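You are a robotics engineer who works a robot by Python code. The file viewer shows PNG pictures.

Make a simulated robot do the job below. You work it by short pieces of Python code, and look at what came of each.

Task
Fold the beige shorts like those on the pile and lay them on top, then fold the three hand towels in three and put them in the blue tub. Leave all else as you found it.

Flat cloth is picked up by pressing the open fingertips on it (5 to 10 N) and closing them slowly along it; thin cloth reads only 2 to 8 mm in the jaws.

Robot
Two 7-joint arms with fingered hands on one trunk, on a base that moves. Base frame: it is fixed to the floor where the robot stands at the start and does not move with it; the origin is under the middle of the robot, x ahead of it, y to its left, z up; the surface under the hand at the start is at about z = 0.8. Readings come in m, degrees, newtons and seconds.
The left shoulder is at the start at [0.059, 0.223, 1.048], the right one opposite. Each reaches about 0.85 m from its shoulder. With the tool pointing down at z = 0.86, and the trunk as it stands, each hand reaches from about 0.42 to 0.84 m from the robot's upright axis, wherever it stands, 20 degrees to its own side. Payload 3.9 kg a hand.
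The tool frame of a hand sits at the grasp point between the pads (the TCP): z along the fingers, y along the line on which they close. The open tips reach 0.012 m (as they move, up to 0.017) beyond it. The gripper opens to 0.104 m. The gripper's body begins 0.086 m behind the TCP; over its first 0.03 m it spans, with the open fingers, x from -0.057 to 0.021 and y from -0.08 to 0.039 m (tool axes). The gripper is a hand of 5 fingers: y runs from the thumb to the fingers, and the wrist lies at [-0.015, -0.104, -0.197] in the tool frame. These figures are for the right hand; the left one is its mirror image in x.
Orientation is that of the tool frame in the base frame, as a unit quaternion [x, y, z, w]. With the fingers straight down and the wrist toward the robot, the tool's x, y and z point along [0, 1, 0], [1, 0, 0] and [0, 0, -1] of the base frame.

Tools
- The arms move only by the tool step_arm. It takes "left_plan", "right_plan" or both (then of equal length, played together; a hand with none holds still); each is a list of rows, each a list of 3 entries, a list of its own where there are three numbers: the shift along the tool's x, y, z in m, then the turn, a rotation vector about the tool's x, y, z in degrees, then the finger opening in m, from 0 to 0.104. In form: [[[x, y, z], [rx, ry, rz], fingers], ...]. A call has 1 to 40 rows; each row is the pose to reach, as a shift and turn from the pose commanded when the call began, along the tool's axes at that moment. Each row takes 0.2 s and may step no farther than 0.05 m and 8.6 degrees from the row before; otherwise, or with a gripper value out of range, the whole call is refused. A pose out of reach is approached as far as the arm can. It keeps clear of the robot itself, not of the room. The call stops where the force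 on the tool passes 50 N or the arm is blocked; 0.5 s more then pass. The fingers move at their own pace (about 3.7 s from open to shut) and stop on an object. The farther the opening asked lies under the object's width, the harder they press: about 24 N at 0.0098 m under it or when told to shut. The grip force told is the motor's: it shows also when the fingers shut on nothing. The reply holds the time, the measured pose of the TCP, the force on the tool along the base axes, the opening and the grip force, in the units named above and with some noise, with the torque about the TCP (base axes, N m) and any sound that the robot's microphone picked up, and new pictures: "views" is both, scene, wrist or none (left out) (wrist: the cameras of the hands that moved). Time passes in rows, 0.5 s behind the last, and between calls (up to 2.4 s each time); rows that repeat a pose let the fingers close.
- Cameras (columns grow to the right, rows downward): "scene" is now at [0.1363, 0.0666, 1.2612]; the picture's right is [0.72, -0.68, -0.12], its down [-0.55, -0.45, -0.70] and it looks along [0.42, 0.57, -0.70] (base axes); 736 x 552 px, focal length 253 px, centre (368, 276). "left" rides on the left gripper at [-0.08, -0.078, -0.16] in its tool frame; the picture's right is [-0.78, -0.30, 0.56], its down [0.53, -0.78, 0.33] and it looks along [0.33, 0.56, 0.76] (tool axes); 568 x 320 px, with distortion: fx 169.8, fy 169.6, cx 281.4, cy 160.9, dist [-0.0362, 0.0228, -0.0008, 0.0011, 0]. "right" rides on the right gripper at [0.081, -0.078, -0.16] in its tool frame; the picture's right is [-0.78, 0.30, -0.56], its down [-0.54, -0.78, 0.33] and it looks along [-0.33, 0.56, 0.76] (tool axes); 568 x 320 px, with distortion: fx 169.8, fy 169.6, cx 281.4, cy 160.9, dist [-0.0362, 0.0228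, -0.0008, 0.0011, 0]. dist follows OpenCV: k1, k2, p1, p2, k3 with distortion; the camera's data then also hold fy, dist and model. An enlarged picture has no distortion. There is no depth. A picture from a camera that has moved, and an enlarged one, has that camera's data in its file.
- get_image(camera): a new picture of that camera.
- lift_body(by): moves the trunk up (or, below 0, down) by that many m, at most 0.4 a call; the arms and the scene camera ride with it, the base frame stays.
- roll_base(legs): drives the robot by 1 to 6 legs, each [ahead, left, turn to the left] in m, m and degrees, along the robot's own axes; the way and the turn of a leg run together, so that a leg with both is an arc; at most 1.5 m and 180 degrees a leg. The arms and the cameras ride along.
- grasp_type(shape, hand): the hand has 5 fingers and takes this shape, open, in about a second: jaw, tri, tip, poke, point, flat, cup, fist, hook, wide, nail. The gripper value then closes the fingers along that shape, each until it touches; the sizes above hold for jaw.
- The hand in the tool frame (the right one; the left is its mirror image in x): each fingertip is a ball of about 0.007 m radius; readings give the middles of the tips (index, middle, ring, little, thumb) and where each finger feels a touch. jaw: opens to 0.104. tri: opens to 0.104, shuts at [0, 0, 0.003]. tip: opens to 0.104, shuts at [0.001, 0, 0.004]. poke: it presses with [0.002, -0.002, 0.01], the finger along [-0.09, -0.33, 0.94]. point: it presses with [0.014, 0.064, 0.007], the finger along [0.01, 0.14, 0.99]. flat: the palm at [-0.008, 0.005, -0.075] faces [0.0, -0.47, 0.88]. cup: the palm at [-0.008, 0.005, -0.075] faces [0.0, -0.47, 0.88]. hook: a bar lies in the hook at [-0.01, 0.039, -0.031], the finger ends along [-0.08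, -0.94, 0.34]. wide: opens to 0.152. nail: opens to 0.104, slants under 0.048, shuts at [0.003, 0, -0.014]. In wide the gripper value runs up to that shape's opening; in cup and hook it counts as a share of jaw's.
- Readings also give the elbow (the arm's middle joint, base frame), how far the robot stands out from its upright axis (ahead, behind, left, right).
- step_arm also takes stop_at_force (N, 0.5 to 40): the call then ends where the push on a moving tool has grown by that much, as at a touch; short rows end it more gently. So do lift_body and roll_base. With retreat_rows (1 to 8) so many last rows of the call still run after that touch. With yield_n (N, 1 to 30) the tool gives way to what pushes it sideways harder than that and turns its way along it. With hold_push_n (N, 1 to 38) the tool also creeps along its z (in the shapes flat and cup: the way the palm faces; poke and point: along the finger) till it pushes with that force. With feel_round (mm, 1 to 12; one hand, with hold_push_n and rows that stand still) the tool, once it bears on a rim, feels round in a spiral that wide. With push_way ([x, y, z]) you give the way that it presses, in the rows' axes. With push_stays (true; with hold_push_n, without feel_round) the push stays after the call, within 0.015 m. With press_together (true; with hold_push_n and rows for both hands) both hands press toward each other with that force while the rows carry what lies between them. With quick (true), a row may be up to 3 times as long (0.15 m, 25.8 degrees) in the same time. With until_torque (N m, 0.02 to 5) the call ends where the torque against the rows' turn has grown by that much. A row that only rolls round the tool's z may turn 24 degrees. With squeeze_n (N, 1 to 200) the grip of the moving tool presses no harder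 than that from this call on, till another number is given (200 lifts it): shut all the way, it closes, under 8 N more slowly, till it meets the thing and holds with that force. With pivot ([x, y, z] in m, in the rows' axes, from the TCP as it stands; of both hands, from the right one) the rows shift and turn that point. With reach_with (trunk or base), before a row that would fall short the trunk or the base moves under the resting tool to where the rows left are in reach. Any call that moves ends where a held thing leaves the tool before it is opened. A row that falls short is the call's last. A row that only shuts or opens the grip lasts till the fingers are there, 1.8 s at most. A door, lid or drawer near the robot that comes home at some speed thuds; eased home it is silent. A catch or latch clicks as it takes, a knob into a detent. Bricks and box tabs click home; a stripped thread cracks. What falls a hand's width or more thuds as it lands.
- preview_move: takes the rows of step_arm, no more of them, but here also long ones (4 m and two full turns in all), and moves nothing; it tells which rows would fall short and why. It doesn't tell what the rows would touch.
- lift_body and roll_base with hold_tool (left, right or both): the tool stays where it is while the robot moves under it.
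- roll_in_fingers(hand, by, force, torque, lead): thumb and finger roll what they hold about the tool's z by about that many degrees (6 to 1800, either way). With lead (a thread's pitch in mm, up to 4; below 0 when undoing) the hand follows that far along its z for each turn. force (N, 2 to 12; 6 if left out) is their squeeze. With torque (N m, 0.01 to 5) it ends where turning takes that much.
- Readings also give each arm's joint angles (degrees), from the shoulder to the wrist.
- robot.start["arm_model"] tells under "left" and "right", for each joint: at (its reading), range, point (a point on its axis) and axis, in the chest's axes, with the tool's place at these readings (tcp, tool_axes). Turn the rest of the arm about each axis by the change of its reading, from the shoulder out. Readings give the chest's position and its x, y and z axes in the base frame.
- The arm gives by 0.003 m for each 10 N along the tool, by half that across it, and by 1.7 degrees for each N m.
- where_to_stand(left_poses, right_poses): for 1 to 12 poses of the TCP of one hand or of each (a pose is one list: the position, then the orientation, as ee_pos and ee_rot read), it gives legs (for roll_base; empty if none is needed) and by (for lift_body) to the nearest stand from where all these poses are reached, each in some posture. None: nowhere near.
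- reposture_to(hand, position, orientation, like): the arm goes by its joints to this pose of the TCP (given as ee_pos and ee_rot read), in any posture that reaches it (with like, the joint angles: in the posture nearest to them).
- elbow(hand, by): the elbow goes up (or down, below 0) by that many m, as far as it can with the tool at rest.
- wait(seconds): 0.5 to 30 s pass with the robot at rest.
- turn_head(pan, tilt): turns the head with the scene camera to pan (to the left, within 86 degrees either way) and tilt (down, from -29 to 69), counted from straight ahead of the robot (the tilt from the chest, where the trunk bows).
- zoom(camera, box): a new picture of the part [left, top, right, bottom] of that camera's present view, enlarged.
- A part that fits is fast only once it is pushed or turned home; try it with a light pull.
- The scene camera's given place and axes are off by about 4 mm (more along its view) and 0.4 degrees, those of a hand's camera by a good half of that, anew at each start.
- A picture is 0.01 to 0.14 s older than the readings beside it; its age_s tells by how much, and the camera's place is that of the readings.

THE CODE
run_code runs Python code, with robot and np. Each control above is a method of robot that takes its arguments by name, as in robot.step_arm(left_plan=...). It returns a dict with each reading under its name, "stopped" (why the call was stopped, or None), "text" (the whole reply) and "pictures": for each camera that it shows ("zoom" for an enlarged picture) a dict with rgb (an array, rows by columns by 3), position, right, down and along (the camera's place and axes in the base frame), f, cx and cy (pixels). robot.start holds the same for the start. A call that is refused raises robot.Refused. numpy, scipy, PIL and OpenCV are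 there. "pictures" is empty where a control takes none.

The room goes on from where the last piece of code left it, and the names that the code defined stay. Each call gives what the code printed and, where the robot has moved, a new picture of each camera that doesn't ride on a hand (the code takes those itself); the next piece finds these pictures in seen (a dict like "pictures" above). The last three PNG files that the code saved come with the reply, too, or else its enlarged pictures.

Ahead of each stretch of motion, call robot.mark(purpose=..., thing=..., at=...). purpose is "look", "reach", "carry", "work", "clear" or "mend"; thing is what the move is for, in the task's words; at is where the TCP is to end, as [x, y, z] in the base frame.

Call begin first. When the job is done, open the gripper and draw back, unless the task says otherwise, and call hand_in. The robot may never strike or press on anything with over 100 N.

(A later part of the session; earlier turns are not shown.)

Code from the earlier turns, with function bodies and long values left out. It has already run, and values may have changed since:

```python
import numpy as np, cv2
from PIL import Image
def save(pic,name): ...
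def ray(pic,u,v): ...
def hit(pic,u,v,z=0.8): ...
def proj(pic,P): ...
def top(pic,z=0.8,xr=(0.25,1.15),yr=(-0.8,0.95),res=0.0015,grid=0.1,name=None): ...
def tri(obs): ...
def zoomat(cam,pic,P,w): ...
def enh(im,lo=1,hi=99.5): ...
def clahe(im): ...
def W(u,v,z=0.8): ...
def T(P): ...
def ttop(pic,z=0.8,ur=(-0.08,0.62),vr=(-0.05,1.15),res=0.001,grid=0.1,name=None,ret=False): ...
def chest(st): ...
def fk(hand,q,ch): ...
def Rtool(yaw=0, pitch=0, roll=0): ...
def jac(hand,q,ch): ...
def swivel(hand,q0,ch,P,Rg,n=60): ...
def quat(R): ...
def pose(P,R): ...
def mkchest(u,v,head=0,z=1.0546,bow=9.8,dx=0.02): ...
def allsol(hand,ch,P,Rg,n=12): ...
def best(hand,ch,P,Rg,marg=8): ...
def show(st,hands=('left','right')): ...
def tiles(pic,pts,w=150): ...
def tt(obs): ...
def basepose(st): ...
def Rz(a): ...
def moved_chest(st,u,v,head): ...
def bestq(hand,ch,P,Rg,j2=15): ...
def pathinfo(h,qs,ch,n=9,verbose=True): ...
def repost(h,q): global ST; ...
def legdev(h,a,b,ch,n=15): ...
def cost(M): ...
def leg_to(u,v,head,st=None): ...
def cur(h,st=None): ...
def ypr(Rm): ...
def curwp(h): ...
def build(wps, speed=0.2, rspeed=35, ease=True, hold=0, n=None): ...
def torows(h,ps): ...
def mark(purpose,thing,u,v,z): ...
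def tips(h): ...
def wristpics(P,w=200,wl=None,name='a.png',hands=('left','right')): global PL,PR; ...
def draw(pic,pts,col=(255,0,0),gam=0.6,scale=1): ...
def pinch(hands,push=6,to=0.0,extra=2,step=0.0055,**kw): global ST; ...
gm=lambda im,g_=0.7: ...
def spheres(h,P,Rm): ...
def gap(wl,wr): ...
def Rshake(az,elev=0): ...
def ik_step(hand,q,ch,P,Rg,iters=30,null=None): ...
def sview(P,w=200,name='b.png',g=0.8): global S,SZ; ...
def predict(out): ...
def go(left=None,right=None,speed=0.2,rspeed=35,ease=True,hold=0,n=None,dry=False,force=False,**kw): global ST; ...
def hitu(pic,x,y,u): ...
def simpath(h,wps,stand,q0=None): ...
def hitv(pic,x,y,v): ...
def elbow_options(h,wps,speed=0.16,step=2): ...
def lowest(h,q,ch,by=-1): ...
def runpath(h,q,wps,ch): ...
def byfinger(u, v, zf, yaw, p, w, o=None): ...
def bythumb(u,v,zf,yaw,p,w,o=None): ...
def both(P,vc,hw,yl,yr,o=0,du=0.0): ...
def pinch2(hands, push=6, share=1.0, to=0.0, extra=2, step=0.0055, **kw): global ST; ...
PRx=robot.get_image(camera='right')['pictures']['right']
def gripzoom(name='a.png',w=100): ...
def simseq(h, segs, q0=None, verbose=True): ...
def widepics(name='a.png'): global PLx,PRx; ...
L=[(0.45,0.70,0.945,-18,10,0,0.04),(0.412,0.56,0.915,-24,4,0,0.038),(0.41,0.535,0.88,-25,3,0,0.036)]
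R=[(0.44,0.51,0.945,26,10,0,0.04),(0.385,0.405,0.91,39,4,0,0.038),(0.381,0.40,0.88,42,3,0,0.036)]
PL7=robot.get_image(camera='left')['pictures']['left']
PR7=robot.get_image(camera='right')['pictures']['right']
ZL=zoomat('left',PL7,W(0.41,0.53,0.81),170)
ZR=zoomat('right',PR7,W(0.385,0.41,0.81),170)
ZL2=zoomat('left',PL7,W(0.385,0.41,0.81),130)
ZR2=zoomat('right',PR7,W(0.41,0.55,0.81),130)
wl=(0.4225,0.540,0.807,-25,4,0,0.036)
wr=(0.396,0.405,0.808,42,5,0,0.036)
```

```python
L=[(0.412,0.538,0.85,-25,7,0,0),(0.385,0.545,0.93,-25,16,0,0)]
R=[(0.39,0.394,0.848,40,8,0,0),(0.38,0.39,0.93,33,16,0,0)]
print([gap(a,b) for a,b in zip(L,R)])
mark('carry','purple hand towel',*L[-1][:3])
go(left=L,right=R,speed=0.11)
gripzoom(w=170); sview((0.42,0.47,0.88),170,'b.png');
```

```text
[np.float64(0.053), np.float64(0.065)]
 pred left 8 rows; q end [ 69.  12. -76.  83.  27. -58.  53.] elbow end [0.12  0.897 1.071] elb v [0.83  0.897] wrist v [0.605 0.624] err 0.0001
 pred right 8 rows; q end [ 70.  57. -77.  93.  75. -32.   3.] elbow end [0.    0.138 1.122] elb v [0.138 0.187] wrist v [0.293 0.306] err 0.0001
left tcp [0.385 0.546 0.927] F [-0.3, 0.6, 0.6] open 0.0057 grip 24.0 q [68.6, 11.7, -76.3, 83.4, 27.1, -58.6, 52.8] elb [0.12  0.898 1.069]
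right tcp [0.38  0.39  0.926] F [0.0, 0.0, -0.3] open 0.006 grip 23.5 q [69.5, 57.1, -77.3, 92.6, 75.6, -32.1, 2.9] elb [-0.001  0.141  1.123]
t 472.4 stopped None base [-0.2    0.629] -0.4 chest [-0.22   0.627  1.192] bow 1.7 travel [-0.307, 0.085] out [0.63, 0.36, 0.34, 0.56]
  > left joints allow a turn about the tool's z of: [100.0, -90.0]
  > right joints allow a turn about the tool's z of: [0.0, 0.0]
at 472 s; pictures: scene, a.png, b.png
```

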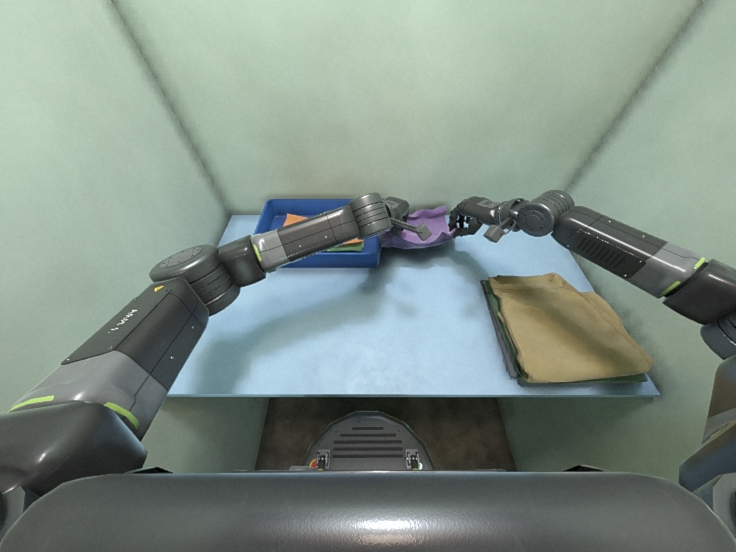

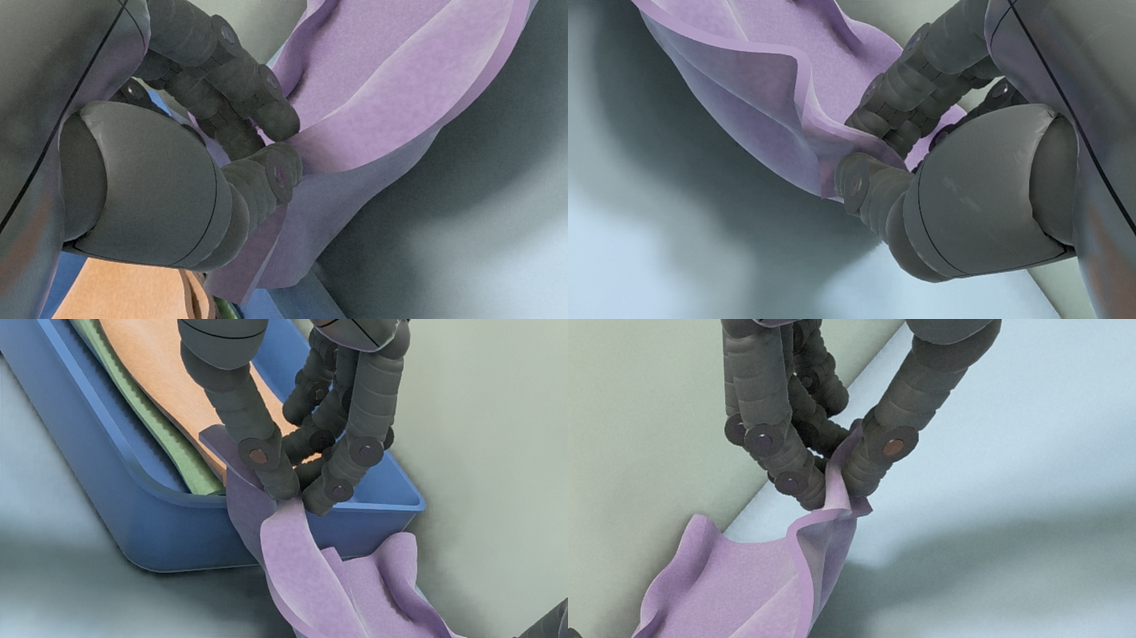

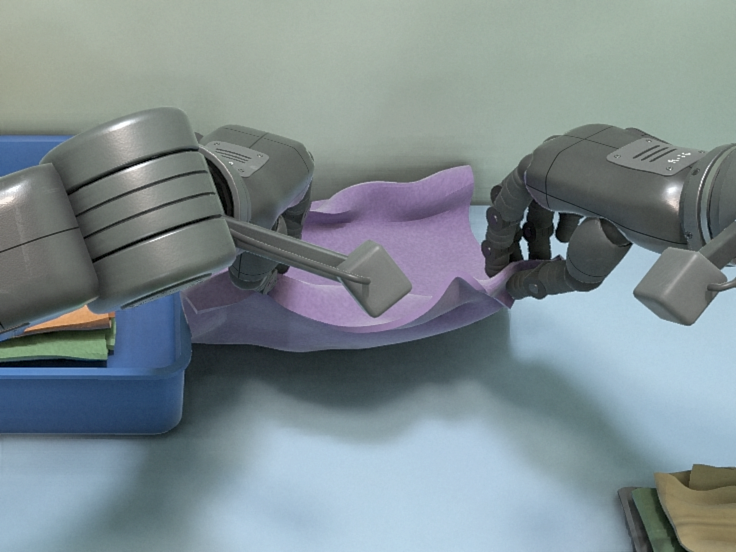

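```python
L=[(0.36,0.575,1.04,-22,30,0,0),(0.38,0.62,1.15,-18,42,0,0),(0.42,0.70,1.19,-16,45,0,0)]
R=[(0.36,0.40,1.04,27,30,0,0),(0.38,0.435,1.15,24,42,0,0),(0.42,0.512,1.19,22,45,0,0)]
go(left=L,right=R,speed=0.15,dry=True)
elbow_options('left',L+[(0.44,0.78,1.19,-14,45,0,0),(0.16,0.78,0.85,-14,15,0,0),(0.30,0.79,0.815,-10,2,0,0),(0.43,0.878,1.15,-10,32,0,0),(0.55,0.878,1.12,-10,32,0,0),(0.41,0.878,0.98,-10,19,0,0)],step=1)
```

```text
pred left 13 rows; q end [ 79.  36. -61. 106.  21. -59.  57.] elbow end [0.092 1.023 1.14 ] elb v [0.905 1.023] wrist v [0.629 0.773] err 0.0002
  WALL/TABLE RISK
 pred right 13 rows; q end [ 78.  43. -60. 105.  32. -47.  49.] elbow end [0.065 0.19  1.14 ] elb v [0.11 0.19] wrist v [0.293 0.418] err 0.0002
dry True False
by 0.185 [ 105.    4. -128.   83.   39.  -35.   99.] v0 0.851 path v 0.864..1.102 J2min 6 end [ 117.   47. -137.   98.   32.  -26.   89.] err 0.000
by 0.174 [ 103.    5. -125.   83.   39.  -37.   95.] v0 0.860 path v 0.872..1.107 J2min 7 end [ 114.   49. -133.   98.   34.  -27.   84.] err 0.000
by 0.162 [ 100.    7. -122.   83.   39.  -39.   91.] v0 0.868 path v 0.880..1.112 J2min 9 end [ 111.   50. -129.   98.   36.  -29.   80.] err 0.000
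by 0.150 [  98.    8. -118.   83.   38.  -41.   88.] v0 0.875 path v 0.887..1.116 J2min 10 end [ 108.   52. -124.   98.   38.  -30.   76.] err 0.000
by 0.137 [  96.    9. -114.   83.   38.  -43.   84.] v0 0.881 path v 0.893..1.120 J2min 11 end [ 105.   53. -120.   98.   39.  -32.   72.] err 0.000
by 0.124 [  93.   10. -111.   83.   37.  -44.   81.] v0 0.886 path v 0.898..1.122 J2min 12 end [ 102.   54. -115.   98.   40.  -33.   68.] err 0.000
by 0.110 [  90.   11. -107.   83.   36.  -46.   78.] v0 0.891 path v 0.903..1.125 J2min 13 end [  98.   55. -110.   98.   41.  -35.   65.] err 0.000
by 0.097 [  88.   12. -103.   83.   36.  -48.   74.] v0 0.895 path v 0.906..1.126 J2min 14 end [  94.   56. -104.   98.   41.  -37.   62.] err 0.000
by 0.083 [ 85.  12. -99.  83.  35. -50.  71.] v0 0.898 path v 0.909..1.127 J2min 14 end [ 90.  56. -99.  98.  42. -38.  59.] err 0.000
by 0.069 [ 82.  13. -96.  83.  34. -51.  68.] v0 0.899 path v 0.911..1.128 J2min 15 end [ 86.  56. -93.  98.  42. -40.  56.] err 0.000
by 0.055 [ 80.  13. -92.  83.  32. -53.  65.] v0 0.900 path v 0.912..1.129 J2min 15 end [ 82.  56. -87.  98.  42. -42.  53.] err 0.000
by 0.041 [ 77.  13. -88.  83.  31. -54.  62.] v0 0.900 path v 0.911..1.129 J2min 15 end [ 78.  56. -82.  98.  42. -43.  50.] err 0.000
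by 0.027 [ 74.  13. -84.  83.  30. -56.  59.] v0 0.900 path v 0.910..1.128 J2min 15 end [ 73.  56. -76.  98.  42. -45.  48.] err 0.000
by 0.013 [ 71.  12. -80.  83.  29. -57.  56.] v0 0.898 path v 0.908..1.127 J2min 14 end [ 69.  55. -70.  98.  42. -47.  45.] err 0.000
by 0.000 [ 69.  12. -76.  83.  27. -59.  53.] v0 0.895 path v 0.905..1.125 J2min 14 end [ 65.  54. -64.  98.  42. -49.  42.] err 0.000
by -0.013 [ 66.  11. -72.  83.  26. -60.  50.] v0 0.891 path v 0.901..1.122 J2min 13 end [ 61.  53. -58.  98.  41. -51.  39.] err 0.000
by -0.026 [ 63.  10. -69.  83.  24. -61.  47.] v0 0.886 path v 0.896..1.119 J2min 12 end [ 57.  51. -53.  98.  41. -53.  36.] err 0.000
by -0.038 [ 61.   9. -65.  83.  22. -62.  43.] v0 0.881 path v 0.890..1.113 J2min 11 end [ 53.  49. -47.  98.  40. -55.  33.] err 0.000
by -0.050 [ 58.   8. -61.  83.  21. -63.  40.] v0 0.874 path v 0.883..1.106 J2min 9 end [ 50.  46. -41.  98.  39. -57.  29.] err 0.000
by -0.061 [ 56.   6. -58.  83.  19. -64.  37.] v0 0.867 path v 0.875..1.095 J2min 8 end [ 47.  44. -35.  98.  38. -60.  26.] err 0.000
by -0.071 [ 53.   5. -54.  83.  17. -65.  34.] v0 0.858 path v 0.866..1.081 J2min 6 end [ 44.  40. -30.  98.  36. -62.  22.] err 0.000
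by -0.081 [ 51.   3. -50.  83.  15. -66.  31.] v0 0.849 path v 0.857..1.064 J2min 4 end [ 42.  37. -25.  98.  35. -65.  18.] err 0.000
by -0.090 [ 49.   1. -47.  83.  13. -67.  27.] v0 0.839 path v 0.846..1.044 J2min 2 end [ 40.  33. -20.  98.  33. -67.  15.] err 0.000
by -0.098 [ 47.  -1. -43.  83.  11. -68.  24.] v0 0.828 path v 0.835..1.022 J2min 0 end [ 39.  30. -16.  98.  31. -69.  11.] err 0.000
by -0.104 [ 45.  -3. -40.  83.   9. -68.  21.] v0 0.817 path v 0.823..0.997 J2min -2 end [ 37.  26. -12.  98.  29. -71.   7.] err 0.000
by -0.110 [ 43.  -6. -36.  83.   7. -69.  17.] v0 0.804 path v 0.810..0.973 J2min -5 end [ 37.  22.  -8.  98.  27. -73.   3.] err 0.000
by -0.115 [ 41.  -8. -33.  83.   5. -69.  14.] v0 0.792 path v 0.796..0.953 J2min -7 end [ 36.  18.  -4.  98.  25. -75.  -1.] err 0.000
by -0.118 [ 40. -10. -30.  83.   3. -69.  11.] v0 0.779 path v 0.783..0.934 J2min -10 end [ 36.  15.  -1.  98.  22. -77.  -5.] err 0.000
by -0.121 [ 38. -13. -27.  83.   1. -69.   7.] v0 0.765 path v 0.768..0.915 J2min -13 end [ 36.  11.   3.  98.  20. -78.  -8.] err 0.000
at 472 s; pictures: scene
```

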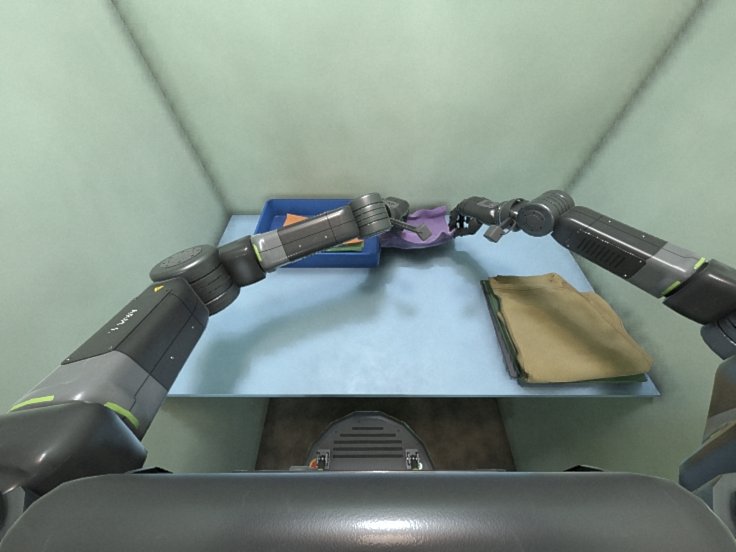

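```python
L=[(0.345,0.565,1.03,-22,29,0,0),(0.305,0.595,1.125,-18,42,0,0),(0.30,0.615,1.18,-16,47,0,0)]
R=[(0.345,0.393,1.03,27,29,0,0),(0.305,0.413,1.125,24,42,0,0),(0.30,0.43,1.18,22,47,0,0)]
go(left=L,right=R,speed=0.15,dry=True)
elbow_options('right',R,step=4)
```

```text
pred left 11 rows; q end [ 77.  25. -65. 126.   8. -85.  67.] elbow end [0.117 0.968 1.123] elb v [0.903 0.968] wrist v [0.628 0.689] err 0.0003
 pred right 11 rows; q end [ 69.  71. -54. 131.  32. -42.  58.] elbow end [-0.062  0.098  1.153] elb v [0.091 0.132] wrist v [0.293 0.335] err 0.0002
  WALL/TABLE RISK
dry True False
by 0.133 [ 112.   48. -140.   93.   91.   -3.   14.] v0 0.165 path v 0.088..0.148 J2min 53 end [101.  74. -90. 131.  25. -37.  73.] err 0.000
by 0.093 [ 101.   54. -122.   93.   85.  -13.   11.] v0 0.146 path v 0.088..0.140 J2min 56 end [ 98.  74. -87. 131.  26. -38.  72.] err 0.000
by 0.055 [  89.   57. -104.   93.   81.  -21.    8.] v0 0.137 path v 0.088..0.132 J2min 58 end [ 89.  73. -76. 131.  28. -39.  68.] err 0.000
by 0.018 [ 76.  58. -86.  93.  77. -28.   5.] v0 0.135 path v 0.090..0.130 J2min 59 end [ 76.  72. -62. 131.  31. -41.  62.] err 0.000
by -0.019 [ 63.  56. -68.  93.  74. -36.   1.] v0 0.140 path v 0.094..0.135 J2min 57 end [ 62.  69. -46. 131.  34. -44.  54.] err 0.000
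by -0.059 [ 51.  52. -50.  93.  69. -44.  -3.] v0 0.153 path v 0.106..0.148 J2min 53 end [ 49.  61. -29. 131.  38. -50.  43.] err 0.000
by -0.103 [ 42.  45. -34.  93.  64. -53.  -9.] v0 0.178 path v 0.139..0.174 J2min 46 end [ 41.  49. -15. 131.  41. -59.  30.] err 0.000
by -0.145 [ 36.  35. -18.  93.  57. -64. -15.] v0 0.219 path v 0.198..0.217 J2min 35 end [ 38.  35.  -4. 131.  41. -69.  17.] err 0.000
at 472 s; pictures: scene
```

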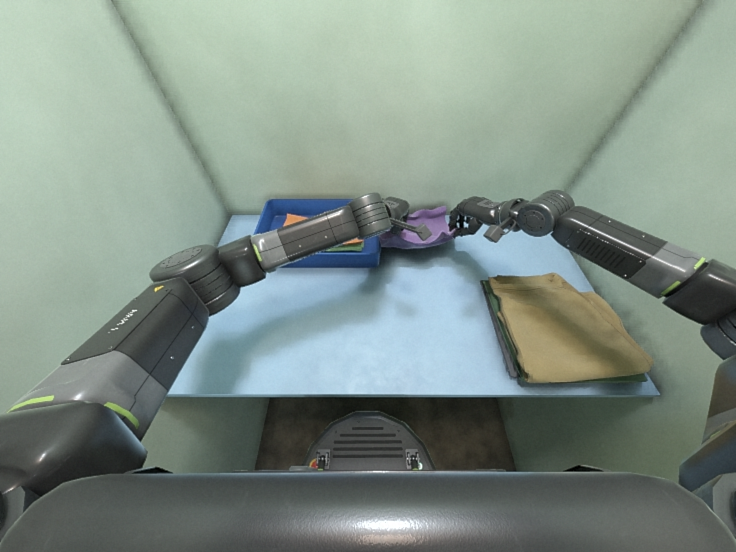

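```python
mark('carry','purple hand towel',0.29,0.64,1.17)
ST=robot.roll_base(legs=[leg_to(-0.32,0.625,0.0)]); show(ST)
L=[(0.27,0.58,1.03,-22,28,0,0),(0.28,0.615,1.12,-19,39,0,0),(0.295,0.645,1.175,-17,45,0,0)]
R=[(0.27,0.408,1.03,27,28,0,0),(0.28,0.434,1.12,24,39,0,0),(0.295,0.46,1.175,22,45,0,0)]
go(left=L,right=R,speed=0.15)
sview((0.3,0.55,1.0),330,'b.png'); widepics()
```

```text
left tcp [0.267 0.545 0.926] F [-0.2, 0.6, 1.0] open 0.0057 grip 23.8 q [68.5, 11.7, -76.3, 83.3, 27.2, -58.5, 52.7] elb [-0.001  0.896  1.069]
right tcp [0.263 0.388 0.926] F [0.2, 0.3, -0.5] open 0.0057 grip 23.8 q [69.5, 57.1, -77.2, 92.4, 75.9, -32.1, 2.7] elb [-0.117  0.137  1.123]
t 474.3 stopped None base [-0.321  0.623] 0.1 chest [-0.338  0.622  1.192] bow 1.7 travel [-0.307, 0.085] out [0.63, 0.36, 0.34, 0.56]
 pred left 11 rows; q end [ 78.  28. -63. 105.  15. -62.  60.] elbow end [-0.01   0.984  1.13 ] elb v [0.901 0.984] wrist v [0.628 0.722] err 0.0002
 pred right 11 rows; q end [ 75.  52. -59. 108.  35. -41.  47.] elbow end [-0.085  0.152  1.138] elb v [0.123 0.152] wrist v [0.293 0.366] err 0.0001
left tcp [0.293 0.643 1.177] F [1.4, -4.2, 0.4] open 0.0042 grip 24.0 q [77.6, 27.5, -62.8, 105.1, 15.3, -62.3, 59.1] elb [-0.01   0.984  1.128]
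right tcp [0.293 0.463 1.177] F [-1.5, 5.4, -0.6] open 0.0048 grip 24.5 q [74.8, 51.6, -58.0, 107.7, 36.7, -41.1, 45.3] elb [-0.088  0.155  1.138]
t 477.3 stopped None base [-0.321  0.623] 0.1 chest [-0.338  0.623  1.192] bow 1.7 travel [-0.307, 0.085] out [0.64, 0.36, 0.43, 0.55]
  > left joints allow a turn about the tool's z of: [50.0, -100.0]
  > right joints allow a turn about the tool's z of: [140.0, -20.0]
at 479 s; pictures: scene, b.png, a.png
```

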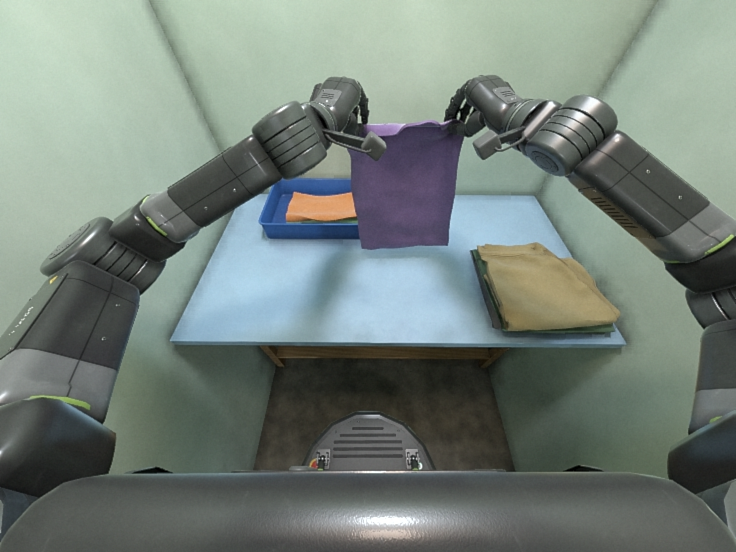

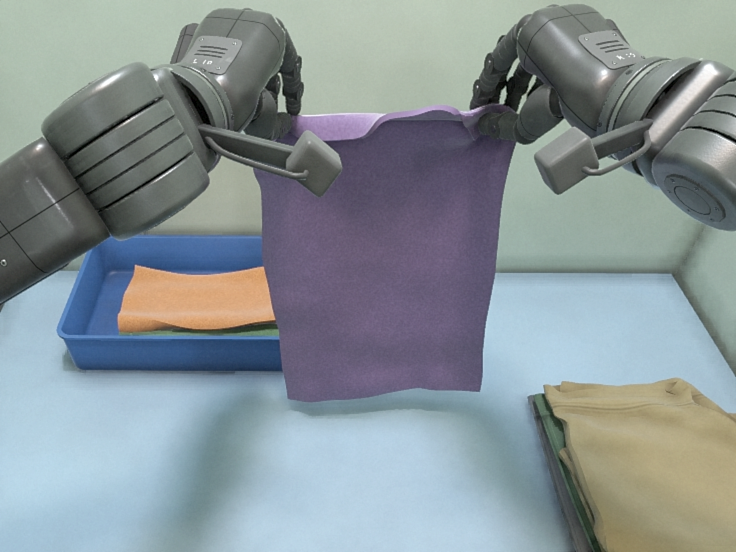

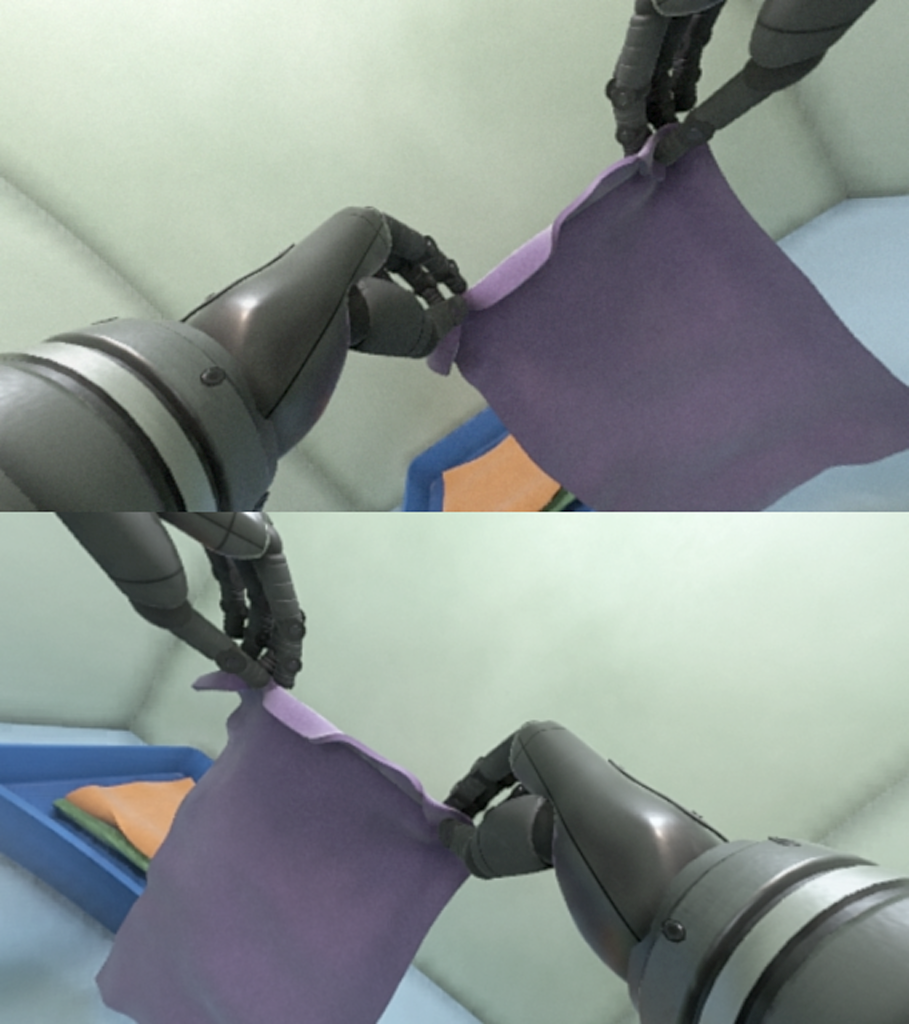

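```python
for x,y in [(288,399),(385,394),(480,390)]: print([np.round(hitu(SZ,x,y,u),3) for u in (0.285,0.30,0.315)])
print(tt([(SZ,288,399),(PRx,96/1.6,(980-512)/1.6)]))
elbow_options('left',[(0.325,0.76,1.185,-17,45,0,0),(0.04,0.76,0.85,-17,15,0,0),(0.18,0.79,0.815,-10,2,0,0),(0.31,0.878,1.15,-10,32,0,0),(0.43,0.878,1.12,-10,32,0,0),(0.29,0.878,0.98,-10,19,0,0)],step=1)
```

```text
[array([0.285, 0.643, 0.811]), array([0.3  , 0.644, 0.794]), array([0.315, 0.645, 0.777])]
[array([0.285, 0.511, 0.821]), array([0.3  , 0.508, 0.805]), array([0.315, 0.505, 0.788])]
[array([0.285, 0.384, 0.83 ]), array([0.3  , 0.377, 0.813]), array([0.315, 0.37 , 0.797])]
(array([0.336, 0.651, 0.764]), [6.3, 8.9])
by 0.196 [ 120.   28. -116.  105.   18.  -50.  106.] v0 0.982 path v 0.996..1.097 J2min 30 end [ 114.   49. -133.   98.   35.  -27.   84.] err 0.000
by 0.183 [ 117.   29. -112.  105.   18.  -51.  102.] v0 0.987 path v 1.002..1.103 J2min 31 end [ 112.   51. -129.   98.   37.  -28.   79.] err 0.000
by 0.169 [ 114.   30. -109.  105.   18.  -52.   99.] v0 0.991 path v 1.006..1.109 J2min 33 end [ 109.   52. -125.   98.   38.  -30.   75.] err 0.000
by 0.156 [ 111.   31. -105.  105.   18.  -53.   95.] v0 0.995 path v 1.010..1.113 J2min 34 end [ 106.   53. -120.   98.   39.  -31.   71.] err 0.000
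by 0.142 [ 108.   31. -101.  105.   18.  -54.   92.] v0 0.998 path v 1.013..1.117 J2min 34 end [ 102.   54. -115.   98.   40.  -33.   68.] err 0.000
by 0.128 [105.  32. -97. 105.  18. -55.  88.] v0 1.000 path v 1.015..1.119 J2min 35 end [  99.   55. -111.   98.   41.  -34.   65.] err 0.000
by 0.114 [102.  32. -94. 105.  18. -56.  85.] v0 1.001 path v 1.016..1.121 J2min 35 end [  95.   56. -106.   98.   42.  -36.   62.] err 0.000
by 0.100 [ 99.  32. -90. 105.  18. -56.  82.] v0 1.002 path v 1.016..1.122 J2min 35 end [  92.   56. -100.   98.   42.  -38.   59.] err 0.000
by 0.086 [ 96.  32. -86. 105.  18. -57.  79.] v0 1.001 path v 1.016..1.122 J2min 35 end [ 88.  56. -95.  98.  43. -39.  56.] err 0.000
by 0.071 [ 93.  32. -82. 105.  17. -58.  75.] v0 1.000 path v 1.015..1.122 J2min 35 end [ 84.  56. -90.  98.  43. -41.  54.] err 0.000
by 0.057 [ 90.  31. -78. 105.  17. -59.  72.] v0 0.998 path v 1.013..1.122 J2min 34 end [ 80.  56. -85.  98.  43. -42.  51.] err 0.000
by 0.043 [ 86.  31. -74. 105.  17. -60.  69.] v0 0.995 path v 1.010..1.121 J2min 34 end [ 76.  56. -79.  98.  43. -44.  48.] err 0.000
by 0.028 [ 83.  30. -70. 105.  16. -61.  66.] v0 0.991 path v 1.006..1.119 J2min 33 end [ 72.  56. -74.  98.  43. -45.  46.] err 0.000
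by 0.014 [ 80.  29. -67. 105.  16. -61.  62.] v0 0.986 path v 1.001..1.117 J2min 32 end [ 68.  55. -69.  98.  43. -47.  43.] err 0.000
by 0.000 [ 78.  28. -63. 105.  15. -62.  59.] v0 0.980 path v 0.996..1.115 J2min 30 end [ 65.  54. -63.  98.  42. -49.  41.] err 0.000
by -0.014 [ 75.  26. -59. 105.  15. -63.  56.] v0 0.974 path v 0.989..1.112 J2min 29 end [ 61.  53. -58.  98.  42. -51.  38.] err 0.000
by -0.028 [ 72.  25. -55. 105.  14. -64.  52.] v0 0.966 path v 0.981..1.108 J2min 27 end [ 57.  51. -53.  98.  41. -53.  35.] err 0.000
by -0.042 [ 69.  23. -52. 105.  13. -65.  49.] v0 0.957 path v 0.973..1.103 J2min 26 end [ 54.  49. -47.  98.  40. -55.  32.] err 0.000
by -0.055 [ 67.  21. -48. 105.  13. -65.  45.] v0 0.947 path v 0.963..1.096 J2min 24 end [ 51.  47. -42.  98.  40. -57.  29.] err 0.000
by -0.067 [ 65.  19. -45. 105.  12. -66.  42.] v0 0.937 path v 0.952..1.087 J2min 21 end [ 48.  45. -37.  98.  38. -59.  26.] err 0.000
by -0.080 [ 62.  16. -42. 105.  11. -67.  38.] v0 0.925 path v 0.940..1.075 J2min 19 end [ 45.  42. -32.  98.  37. -61.  23.] err 0.000
by -0.091 [ 60.  14. -38. 105.  10. -67.  34.] v0 0.912 path v 0.927..1.061 J2min 17 end [ 43.  39. -27.  98.  36. -64.  19.] err 0.000
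by -0.101 [ 58.  11. -35. 105.   9. -68.  31.] v0 0.898 path v 0.913..1.044 J2min 14 end [ 41.  35. -22.  98.  34. -66.  16.] err 0.000
by -0.111 [ 56.   9. -32. 105.   8. -68.  27.] v0 0.884 path v 0.898..1.024 J2min 11 end [ 39.  32. -18.  98.  33. -68.  12.] err 0.000
by -0.120 [ 55.   6. -29. 105.   7. -69.  23.] v0 0.868 path v 0.883..1.003 J2min 8 end [ 38.  28. -14.  98.  31. -70.   9.] err 0.000
by -0.127 [ 53.   3. -26. 105.   6. -69.  19.] v0 0.852 path v 0.867..0.983 J2min 5 end [ 37.  25. -10.  98.  29. -72.   5.] err 0.000
by -0.133 [ 52.  -0. -23. 105.   4. -70.  15.] v0 0.836 path v 0.850..0.964 J2min 2 end [ 37.  21.  -6.  98.  27. -74.   1.] err 0.000
by -0.138 [ 50.  -3. -20. 105.   3. -70.  12.] v0 0.819 path v 0.832..0.945 J2min -1 end [ 36.  17.  -3.  98.  24. -76.  -3.] err 0.000
by -0.142 [ 49.  -7. -18. 105.   2. -70.   8.] v0 0.801 path v 0.815..0.926 J2min -4 end [ 36.  14.   1.  98.  22. -77.  -6.] err 0.000
at 479 s; pictures: none, as the robot has not moved
```

```python
mark('carry','purple hand towel',0.325,0.765,1.20)
ST=robot.elbow(hand='left',by=-0.127); show(ST,('left','right'))
L=[(0.31,0.70,1.198,-18,45,0,0),(0.325,0.765,1.20,-18,45,0,0)]
R=[(0.31,0.526,1.181,22,45,0,0),(0.325,0.591,1.179,22,45,0,0)]
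go(left=L,right=R,speed=0.10)
sview((0.3,0.68,1.0),330,'b.png'); widepics()
```

```text
left tcp [0.294 0.643 1.176] F [1.0, -4.2, 0.1] open 0.0042 grip 24.1 q [54.4, 5.6, -28.9, 105.0, 6.7, -68.9, 23.0] elb [-0.03   0.87   1.008]
right tcp [0.293 0.462 1.177] F [-1.4, 5.1, -0.5] open 0.0042 grip 24.0 q [74.6, 51.6, -58.0, 107.7, 36.5, -41.1, 45.4] elb [-0.088  0.155  1.139]
t 480.3 stopped None base [-0.321  0.623] 0.1 chest [-0.338  0.622  1.192] bow 1.7 travel [-0.307, 0.085] out [0.64, 0.36, 0.31, 0.55]
 pred left 9 rows; q end [ 57.  19. -18. 101.  27. -64.  12.] elbow end [-0.035  0.946  1.03 ] elb v [0.873 0.946] wrist v [0.728 0.845] err 0.0002
 pred right 9 rows; q end [ 78.  29. -61.  98.  22. -51.  51.] elbow end [-0.008  0.256  1.128] elb v [0.159 0.256] wrist v [0.374 0.497] err 0.0003
left tcp [0.325 0.768 1.2  ] F [0.7, -2.3, -0.1] open 0.0042 grip 24.1 q [58.5, 23.2, -23.2, 101.2, 27.9, -62.0, 17.4] elb [-0.037  0.97   1.041]
right tcp [0.327 0.591 1.179] F [-0.9, 3.0, -0.1] open 0.0042 grip 23.9 q [77.7, 29.3, -61.0, 97.8, 22.0, -51.4, 51.7] elb [-0.011  0.257  1.13 ]
t 483.0 stopped None base [-0.321  0.623] 0.1 chest [-0.338  0.624  1.192] bow 1.7 travel [-0.307, 0.085] out [0.68, 0.36, 0.42, 0.44]
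  > left joints allow a turn about the tool's z of: [180.0, -130.0]
  > right joints allow a turn about the tool's z of: [130.0, -30.0]
at 484 s; pictures: scene, b.png, a.png
```

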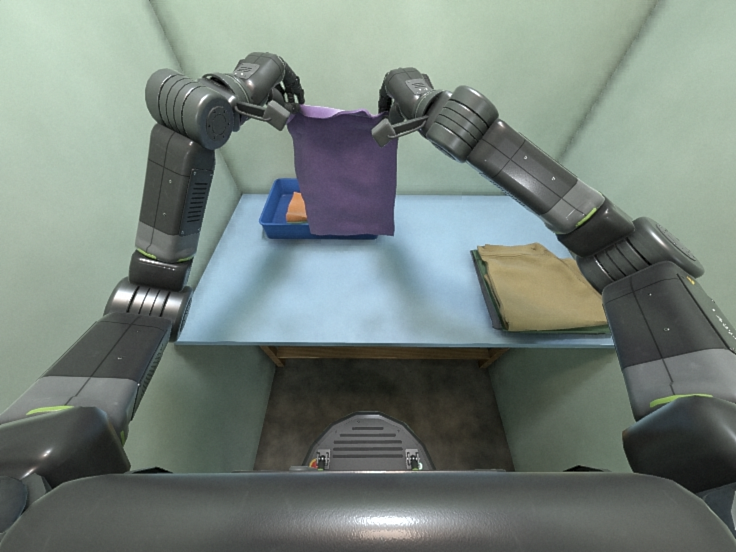

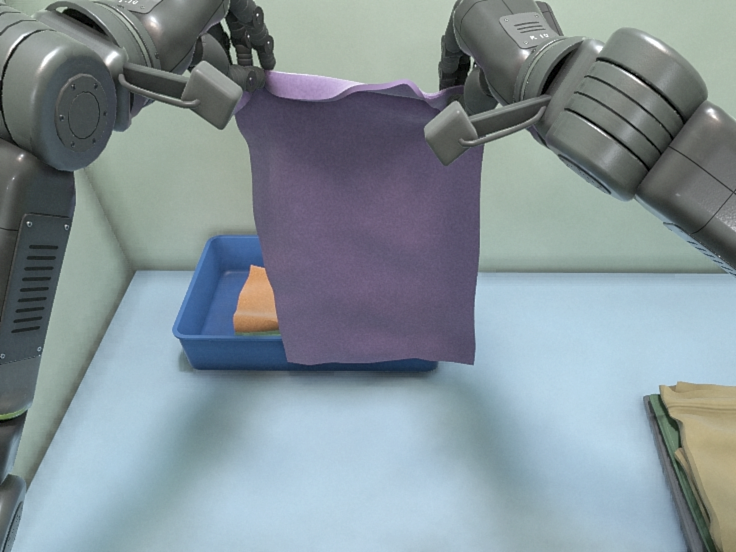

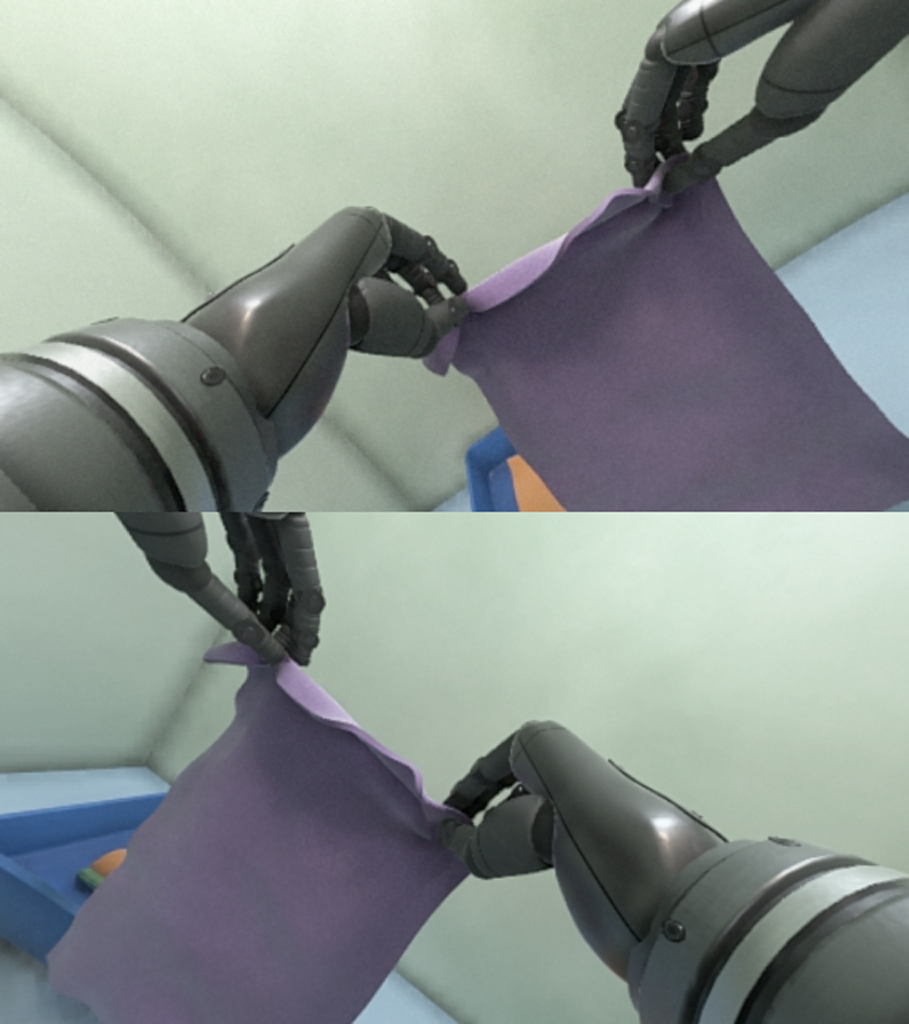

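```python
for x,y in [(288,362),(385,362),(475,364)]: print([np.round(hitu(SZ,x,y,u),3) for u in (0.32,0.335)])
PP=[(0.322,1.168,44,-18),(0.30,1.157,43,-17),(0.265,1.148,41,-16),(0.225,1.105,37,-15),(0.14,1.005,28,-14),(0.075,0.92,20,-13),(0.04,0.862,15,-13)]
L=[(u,0.748,z,y,p,0,0) for u,z,p,y in PP]; R=[(u+0.021*min(1,i/6),0.575,z-0.021*(1-min(1,i/6)*0.8),25,p,0,0) for i,(u,z,p,y) in enumerate(PP)]
print([gap(a,b) for a,b in zip(L,R)])
mark('work','purple hand towel',*L[-1][:3])
go(left=L,right=R,speed=0.13)
sview((0.16,0.67,0.82),260,'b.png'); ttop([SZ],0.804,(-0.04,0.4),(0.48,0.88),0.0006,0.05,'c.png');
```

```text
[array([0.32 , 0.801, 0.846]), array([0.335, 0.806, 0.832])]
[array([0.32 , 0.669, 0.847]), array([0.335, 0.67 , 0.832])]
[array([0.32 , 0.546, 0.844]), array([0.335, 0.544, 0.829])]
[np.float64(0.083), np.float64(0.078), np.float64(0.073), np.float64(0.066), np.float64(0.052), np.float64(0.038), np.float64(0.03)]
 pred left 20 rows; q end [  2.  33. -35. 139.  -2. -74.  38.] elbow end [-0.281  1.016  0.913] elb v [0.96  1.016] wrist v [0.797 0.838] err 0.0003
  WALL/TABLE RISK
 pred right 20 rows; q end [ 44.  41. -79. 131.   4. -70.  65.] elbow end [-0.118  0.198  1.003] elb v [0.194 0.246] wrist v [0.472 0.497] err 0.0001
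Traceback (most recent call last):
  File "code199", line 6, in <module>
    go(left=L,right=R,speed=0.13)
    ~~^^^^^^^^^^^^^^^^^^^^^^^^^^^
  File "code49", line 21, in go
    if not (okk and safe) and not force: raise RuntimeError('NOT MOVED')
                                         ^^^^^^^^^^^^^^^^^^^^^^^^^^^^^^^
RuntimeError: NOT MOVED
at 484 s; pictures: scene
```

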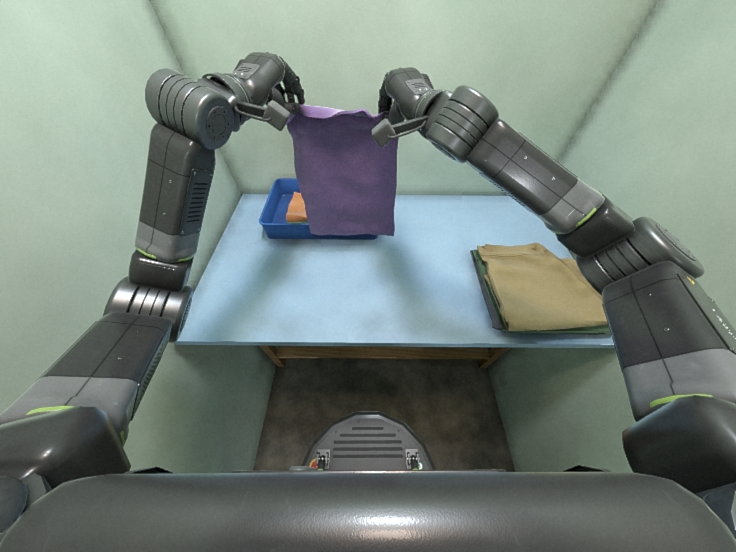

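```python
elbow_options('left',L+[(0.18,0.77,0.815,-10,2,0,0),(0.31,0.878,1.15,-10,32,0,0),(0.43,0.878,1.12,-10,32,0,0),(0.29,0.878,0.98,-10,19,0,0)],step=1)
```

```text
by -0.015 [ 56. -18.  17. 101.   9. -77. -28.] v0 0.749 path v 0.728..0.843 J2min -21 end [ 40.  -6.  19.  98.   9. -83. -27.] err 0.000
by -0.022 [ 55. -15.  14. 101.  11. -76. -25.] v0 0.765 path v 0.728..0.843 J2min -21 end [ 40.  -6.  19.  98.   9. -83. -27.] err 0.000
by -0.027 [ 55. -12.  11. 101.  12. -76. -21.] v0 0.782 path v 0.742..0.848 J2min -18 end [ 39.  -4.  17.  98.  10. -83. -25.] err 0.000
by -0.031 [ 54.  -9.   8. 101.  14. -75. -18.] v0 0.799 path v 0.769..0.859 J2min -13 end [ 38.  -1.  14.  98.  12. -82. -21.] err 0.000
by -0.034 [ 54.  -5.   5. 101.  16. -74. -14.] v0 0.817 path v 0.794..0.870 J2min -9 end [ 37.   3.  11.  98.  15. -81. -18.] err 0.000
by -0.035 [ 54.  -2.   2. 101.  17. -73. -10.] v0 0.834 path v 0.817..0.887 J2min -5 end [ 37.   6.   8.  98.  17. -80. -14.] err 0.000
by -0.035 [ 54.   1.  -1. 101.  19. -72.  -7.] v0 0.852 path v 0.839..0.905 J2min -1 end [ 36.   9.   4.  98.  19. -79. -10.] err 0.000
by -0.034 [ 54.   4.  -4. 101.  21. -71.  -3.] v0 0.870 path v 0.860..0.923 J2min 3 end [ 36.  13.   1.  98.  22. -77.  -7.] err 0.000
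by -0.031 [ 54.   8.  -7. 101.  22. -69.   0.] v0 0.888 path v 0.879..0.941 J2min 6 end [ 36.  17.  -2.  98.  24. -76.  -3.] err 0.000
by -0.028 [ 55.  11. -10. 101.  23. -68.   4.] v0 0.905 path v 0.897..0.960 J2min 10 end [ 37.  20.  -6.  98.  26. -74.   0.] err 0.000
by -0.022 [ 55.  14. -14. 101.  25. -67.   7.] v0 0.922 path v 0.914..0.978 J2min 13 end [ 37.  24.  -9.  98.  28. -73.   4.] err 0.000
by -0.016 [ 56.  17. -17. 101.  26. -65.  11.] v0 0.938 path v 0.931..0.995 J2min 16 end [ 38.  27. -13.  98.  30. -71.   8.] err 0.000
by -0.008 [ 57.  20. -20. 101.  27. -64.  14.] v0 0.953 path v 0.946..1.012 J2min 19 end [ 39.  30. -17.  98.  32. -69.  11.] err 0.000
by 0.000 [ 58.  23. -23. 101.  28. -62.  17.] v0 0.968 path v 0.961..1.028 J2min 22 end [ 40.  34. -21.  98.  33. -67.  14.] err 0.000
by 0.009 [ 60.  26. -27. 101.  29. -60.  21.] v0 0.982 path v 0.975..1.043 J2min 25 end [ 42.  37. -25.  98.  35. -65.  18.] err 0.000
by 0.019 [ 62.  29. -30. 101.  30. -59.  24.] v0 0.995 path v 0.984..1.057 J2min 27 end [ 44.  40. -29.  98.  36. -63.  21.] err 0.000
by 0.030 [ 63.  31. -34. 101.  30. -57.  27.] v0 1.006 path v 0.992..1.069 J2min 28 end [ 46.  42. -33.  98.  37. -61.  24.] err 0.000
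by 0.041 [ 65.  34. -37. 101.  31. -56.  31.] v0 1.017 path v 0.999..1.079 J2min 30 end [ 48.  45. -38.  98.  38. -59.  27.] err 0.000
by 0.053 [ 67.  36. -41. 101.  31. -54.  34.] v0 1.027 path v 1.006..1.088 J2min 32 end [ 51.  47. -42.  98.  39. -57.  30.] err 0.000
by 0.065 [ 70.  38. -45. 101.  32. -53.  37.] v0 1.035 path v 1.013..1.096 J2min 33 end [ 54.  49. -47.  98.  40. -55.  32.] err 0.000
by 0.076 [ 72.  39. -49. 101.  32. -51.  40.] v0 1.043 path v 1.018..1.102 J2min 34 end [ 57.  51. -52.  98.  41. -53.  35.] err 0.000
by 0.088 [ 75.  41. -53. 101.  32. -50.  43.] v0 1.049 path v 1.023..1.107 J2min 36 end [ 60.  52. -56.  98.  41. -51.  37.] err 0.000
by 0.100 [ 77.  43. -57. 101.  32. -48.  46.] v0 1.055 path v 1.028..1.111 J2min 37 end [ 63.  53. -61.  98.  42. -50.  40.] err 0.000
by 0.112 [ 80.  44. -61. 101.  32. -47.  49.] v0 1.060 path v 1.031..1.115 J2min 38 end [ 66.  54. -66.  98.  42. -48.  42.] err 0.000
by 0.123 [ 83.  45. -65. 101.  32. -46.  52.] v0 1.064 path v 1.035..1.117 J2min 38 end [ 70.  55. -71.  98.  42. -47.  45.] err 0.000
by 0.135 [ 86.  46. -69. 101.  31. -44.  55.] v0 1.067 path v 1.037..1.119 J2min 39 end [ 73.  56. -75.  98.  43. -45.  47.] err 0.000
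by 0.146 [ 89.  46. -73. 101.  31. -43.  58.] v0 1.070 path v 1.039..1.121 J2min 39 end [ 77.  56. -80.  98.  43. -44.  49.] err 0.000
by 0.157 [ 92.  47. -77. 101.  31. -42.  60.] v0 1.072 path v 1.040..1.121 J2min 40 end [ 80.  56. -85.  98.  43. -42.  51.] err 0.000
at 484 s; pictures: none, as the robot has not moved
```

```python
mark('work','purple hand towel',*L[-1][:3])
ST=robot.elbow(hand='left',by=-0.024); show(ST,('left',))
go(left=L,right=R,speed=0.13)
sview((0.16,0.67,0.82),260,'b.png'); ttop([SZ],0.804,(-0.04,0.4),(0.48,0.88),0.0006,0.05,'c.png');
```

```text
left tcp [0.325 0.767 1.2  ] F [0.5, -1.9, -0.2] open 0.0042 grip 24.4 q [55.6, 15.9, -15.2, 101.1, 25.4, -65.6, 9.0] elb [-0.034  0.933  1.023]
t 484.7 stopped None base [-0.321  0.623] 0.1 chest [-0.338  0.623  1.193] bow 1.7 travel [-0.307, 0.085] out [0.68, 0.36, 0.37, 0.44]
 pred left 20 rows; q end [ -4.  24. -26. 139.  -1. -73.  25.] elbow end [-0.315  0.968  0.889] elb v [0.922 0.968] wrist v [0.797 0.838] err 0.0003
 pred right 20 rows; q end [ 44.  41. -79. 131.   4. -70.  65.] elbow end [-0.118  0.198  1.003] elb v [0.194 0.246] wrist v [0.472 0.497] err 0.0001
left tcp [0.04  0.749 0.861] F [0.7, -2.0, 0.7] open 0.0039 grip 24.4 q [-4.5, 23.6, -26.0, 138.4, -1.5, -72.3, 24.7] elb [-0.316  0.97   0.888]
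right tcp [0.059 0.575 0.857] F [-1.0, 2.7, 0.0] open 0.0042 grip 23.6 q [44.2, 41.7, -78.8, 130.7, 3.6, -69.5, 65.1] elb [-0.121  0.198  1.005]
t 489.4 stopped None base [-0.321  0.623] 0.1 chest [-0.341  0.623  1.192] bow 1.5 travel [-0.307, 0.085] out [0.42, 0.36, 0.42, 0.5]
  > left joints allow a turn about the tool's z of: [300.0, -40.0]
  > right joints allow a turn about the tool's z of: [80.0, -70.0]
at 489 s; pictures: scene, b.png, c.png
```

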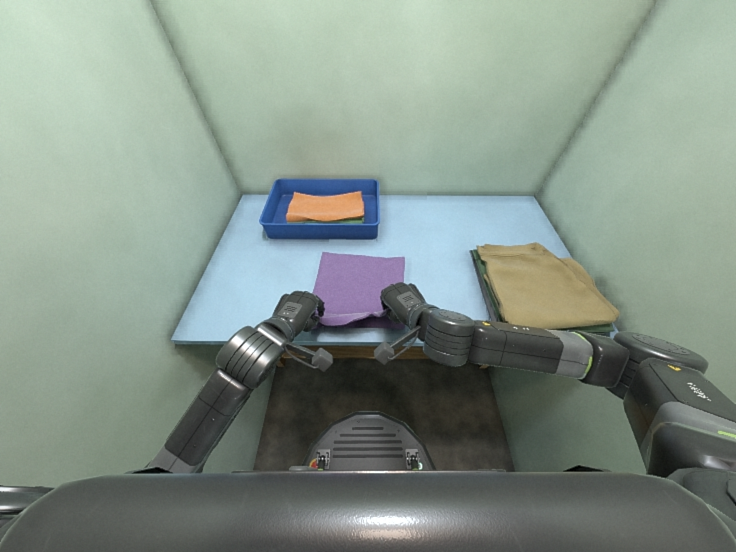

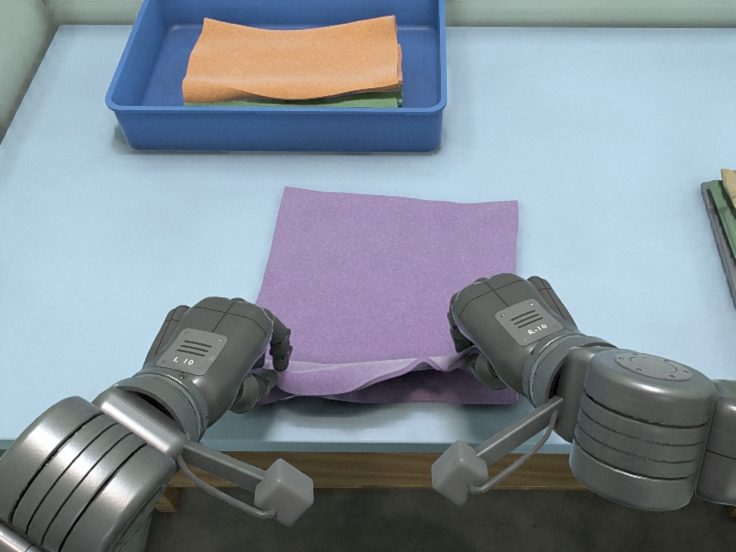

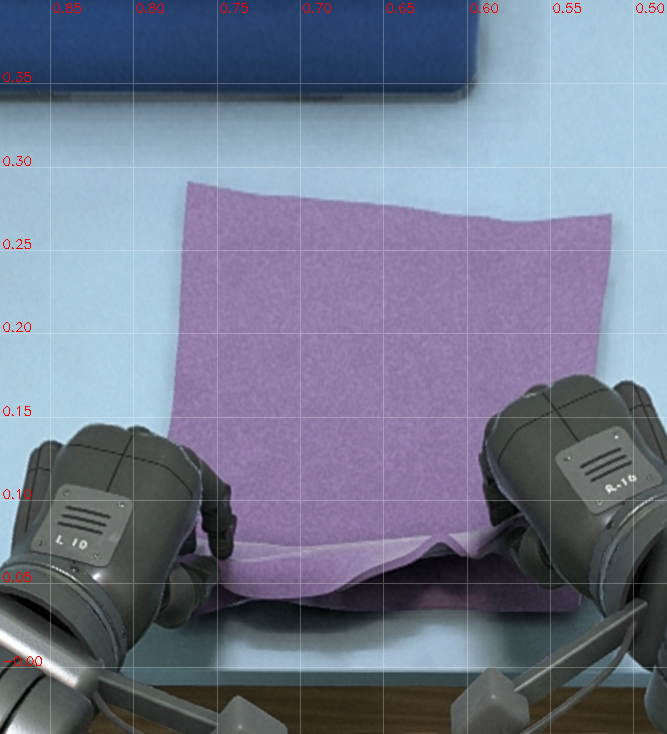

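```python
L=[(0.026,0.749,0.842,-13,13,0,0.006),(0.024,0.749,0.842,-13,13,0,0.048),(0.045,0.75,0.885,-13,13,0,0.048),(0.125,0.754,0.875,-14,6,0,0.04),(0.166,0.7555,0.829,-14.5,2.5,0,0.036)]
R=[(0.032,0.576,0.842,25,13,0,0.006),(0.03,0.574,0.842,25,13,0,0.048),(0.045,0.565,0.885,21,13,0,0.048),(0.115,0.551,0.875,14,6,0,0.04),(0.1505,0.549,0.829,11,2.5,0,0.036)]
print([gap(a,b) for a,b in zip(L,R)])
mark('reach','purple hand towel',0.166,0.7555,0.815)
go(left=L,right=R,speed=0.15)
sview((0.16,0.67,0.82),260,'b.png'); ttop([SZ],0.804,(-0.04,0.4),(0.48,0.88),0.0006,0.05,'c.png');
wz=wristpics({'left':W(0.16,0.745,0.81),'right':W(0.145,0.56,0.81)},200)
```

```text
[np.float64(0.026), np.float64(0.028), np.float64(0.029), np.float64(0.023), np.float64(0.017)]
 pred left 17 rows; q end [ 21.  18. -25. 108.  16. -79.  16.] elbow end [-0.181  0.936  0.901] elb v [0.936 0.97 ] wrist v [0.797 0.799] err 0.0002
 pred right 17 rows; q end [ 51.  33. -73. 109.  22. -74.  62.] elbow end [-0.08   0.235  1.011] elb v [0.198 0.235] wrist v [0.498 0.513] err 0.0003
left tcp [0.167 0.757 0.828] F [-0.5, 1.1, 1.1] open 0.0366 grip 0.1 q [21.0, 16.9, -24.3, 108.0, 14.7, -79.6, 15.4] elb [-0.179  0.935  0.899]
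right tcp [0.153 0.546 0.829] F [-0.1, -0.1, -0.1] open 0.0369 grip 0.0 q [51.1, 33.9, -72.3, 109.1, 22.7, -73.9, 62.2] elb [-0.08   0.235  1.013]
t 495.9 stopped None base [-0.321  0.623] 0.1 chest [-0.339  0.623  1.192] bow 1.6 travel [-0.307, 0.085] out [0.55, 0.36, 0.38, 0.46]
  > left joints allow a turn about the tool's z of: [200.0, -80.0]
  > right joints allow a turn about the tool's z of: [60.0, -210.0]
at 496 s; pictures: scene, b.png, c.png, a.png
```

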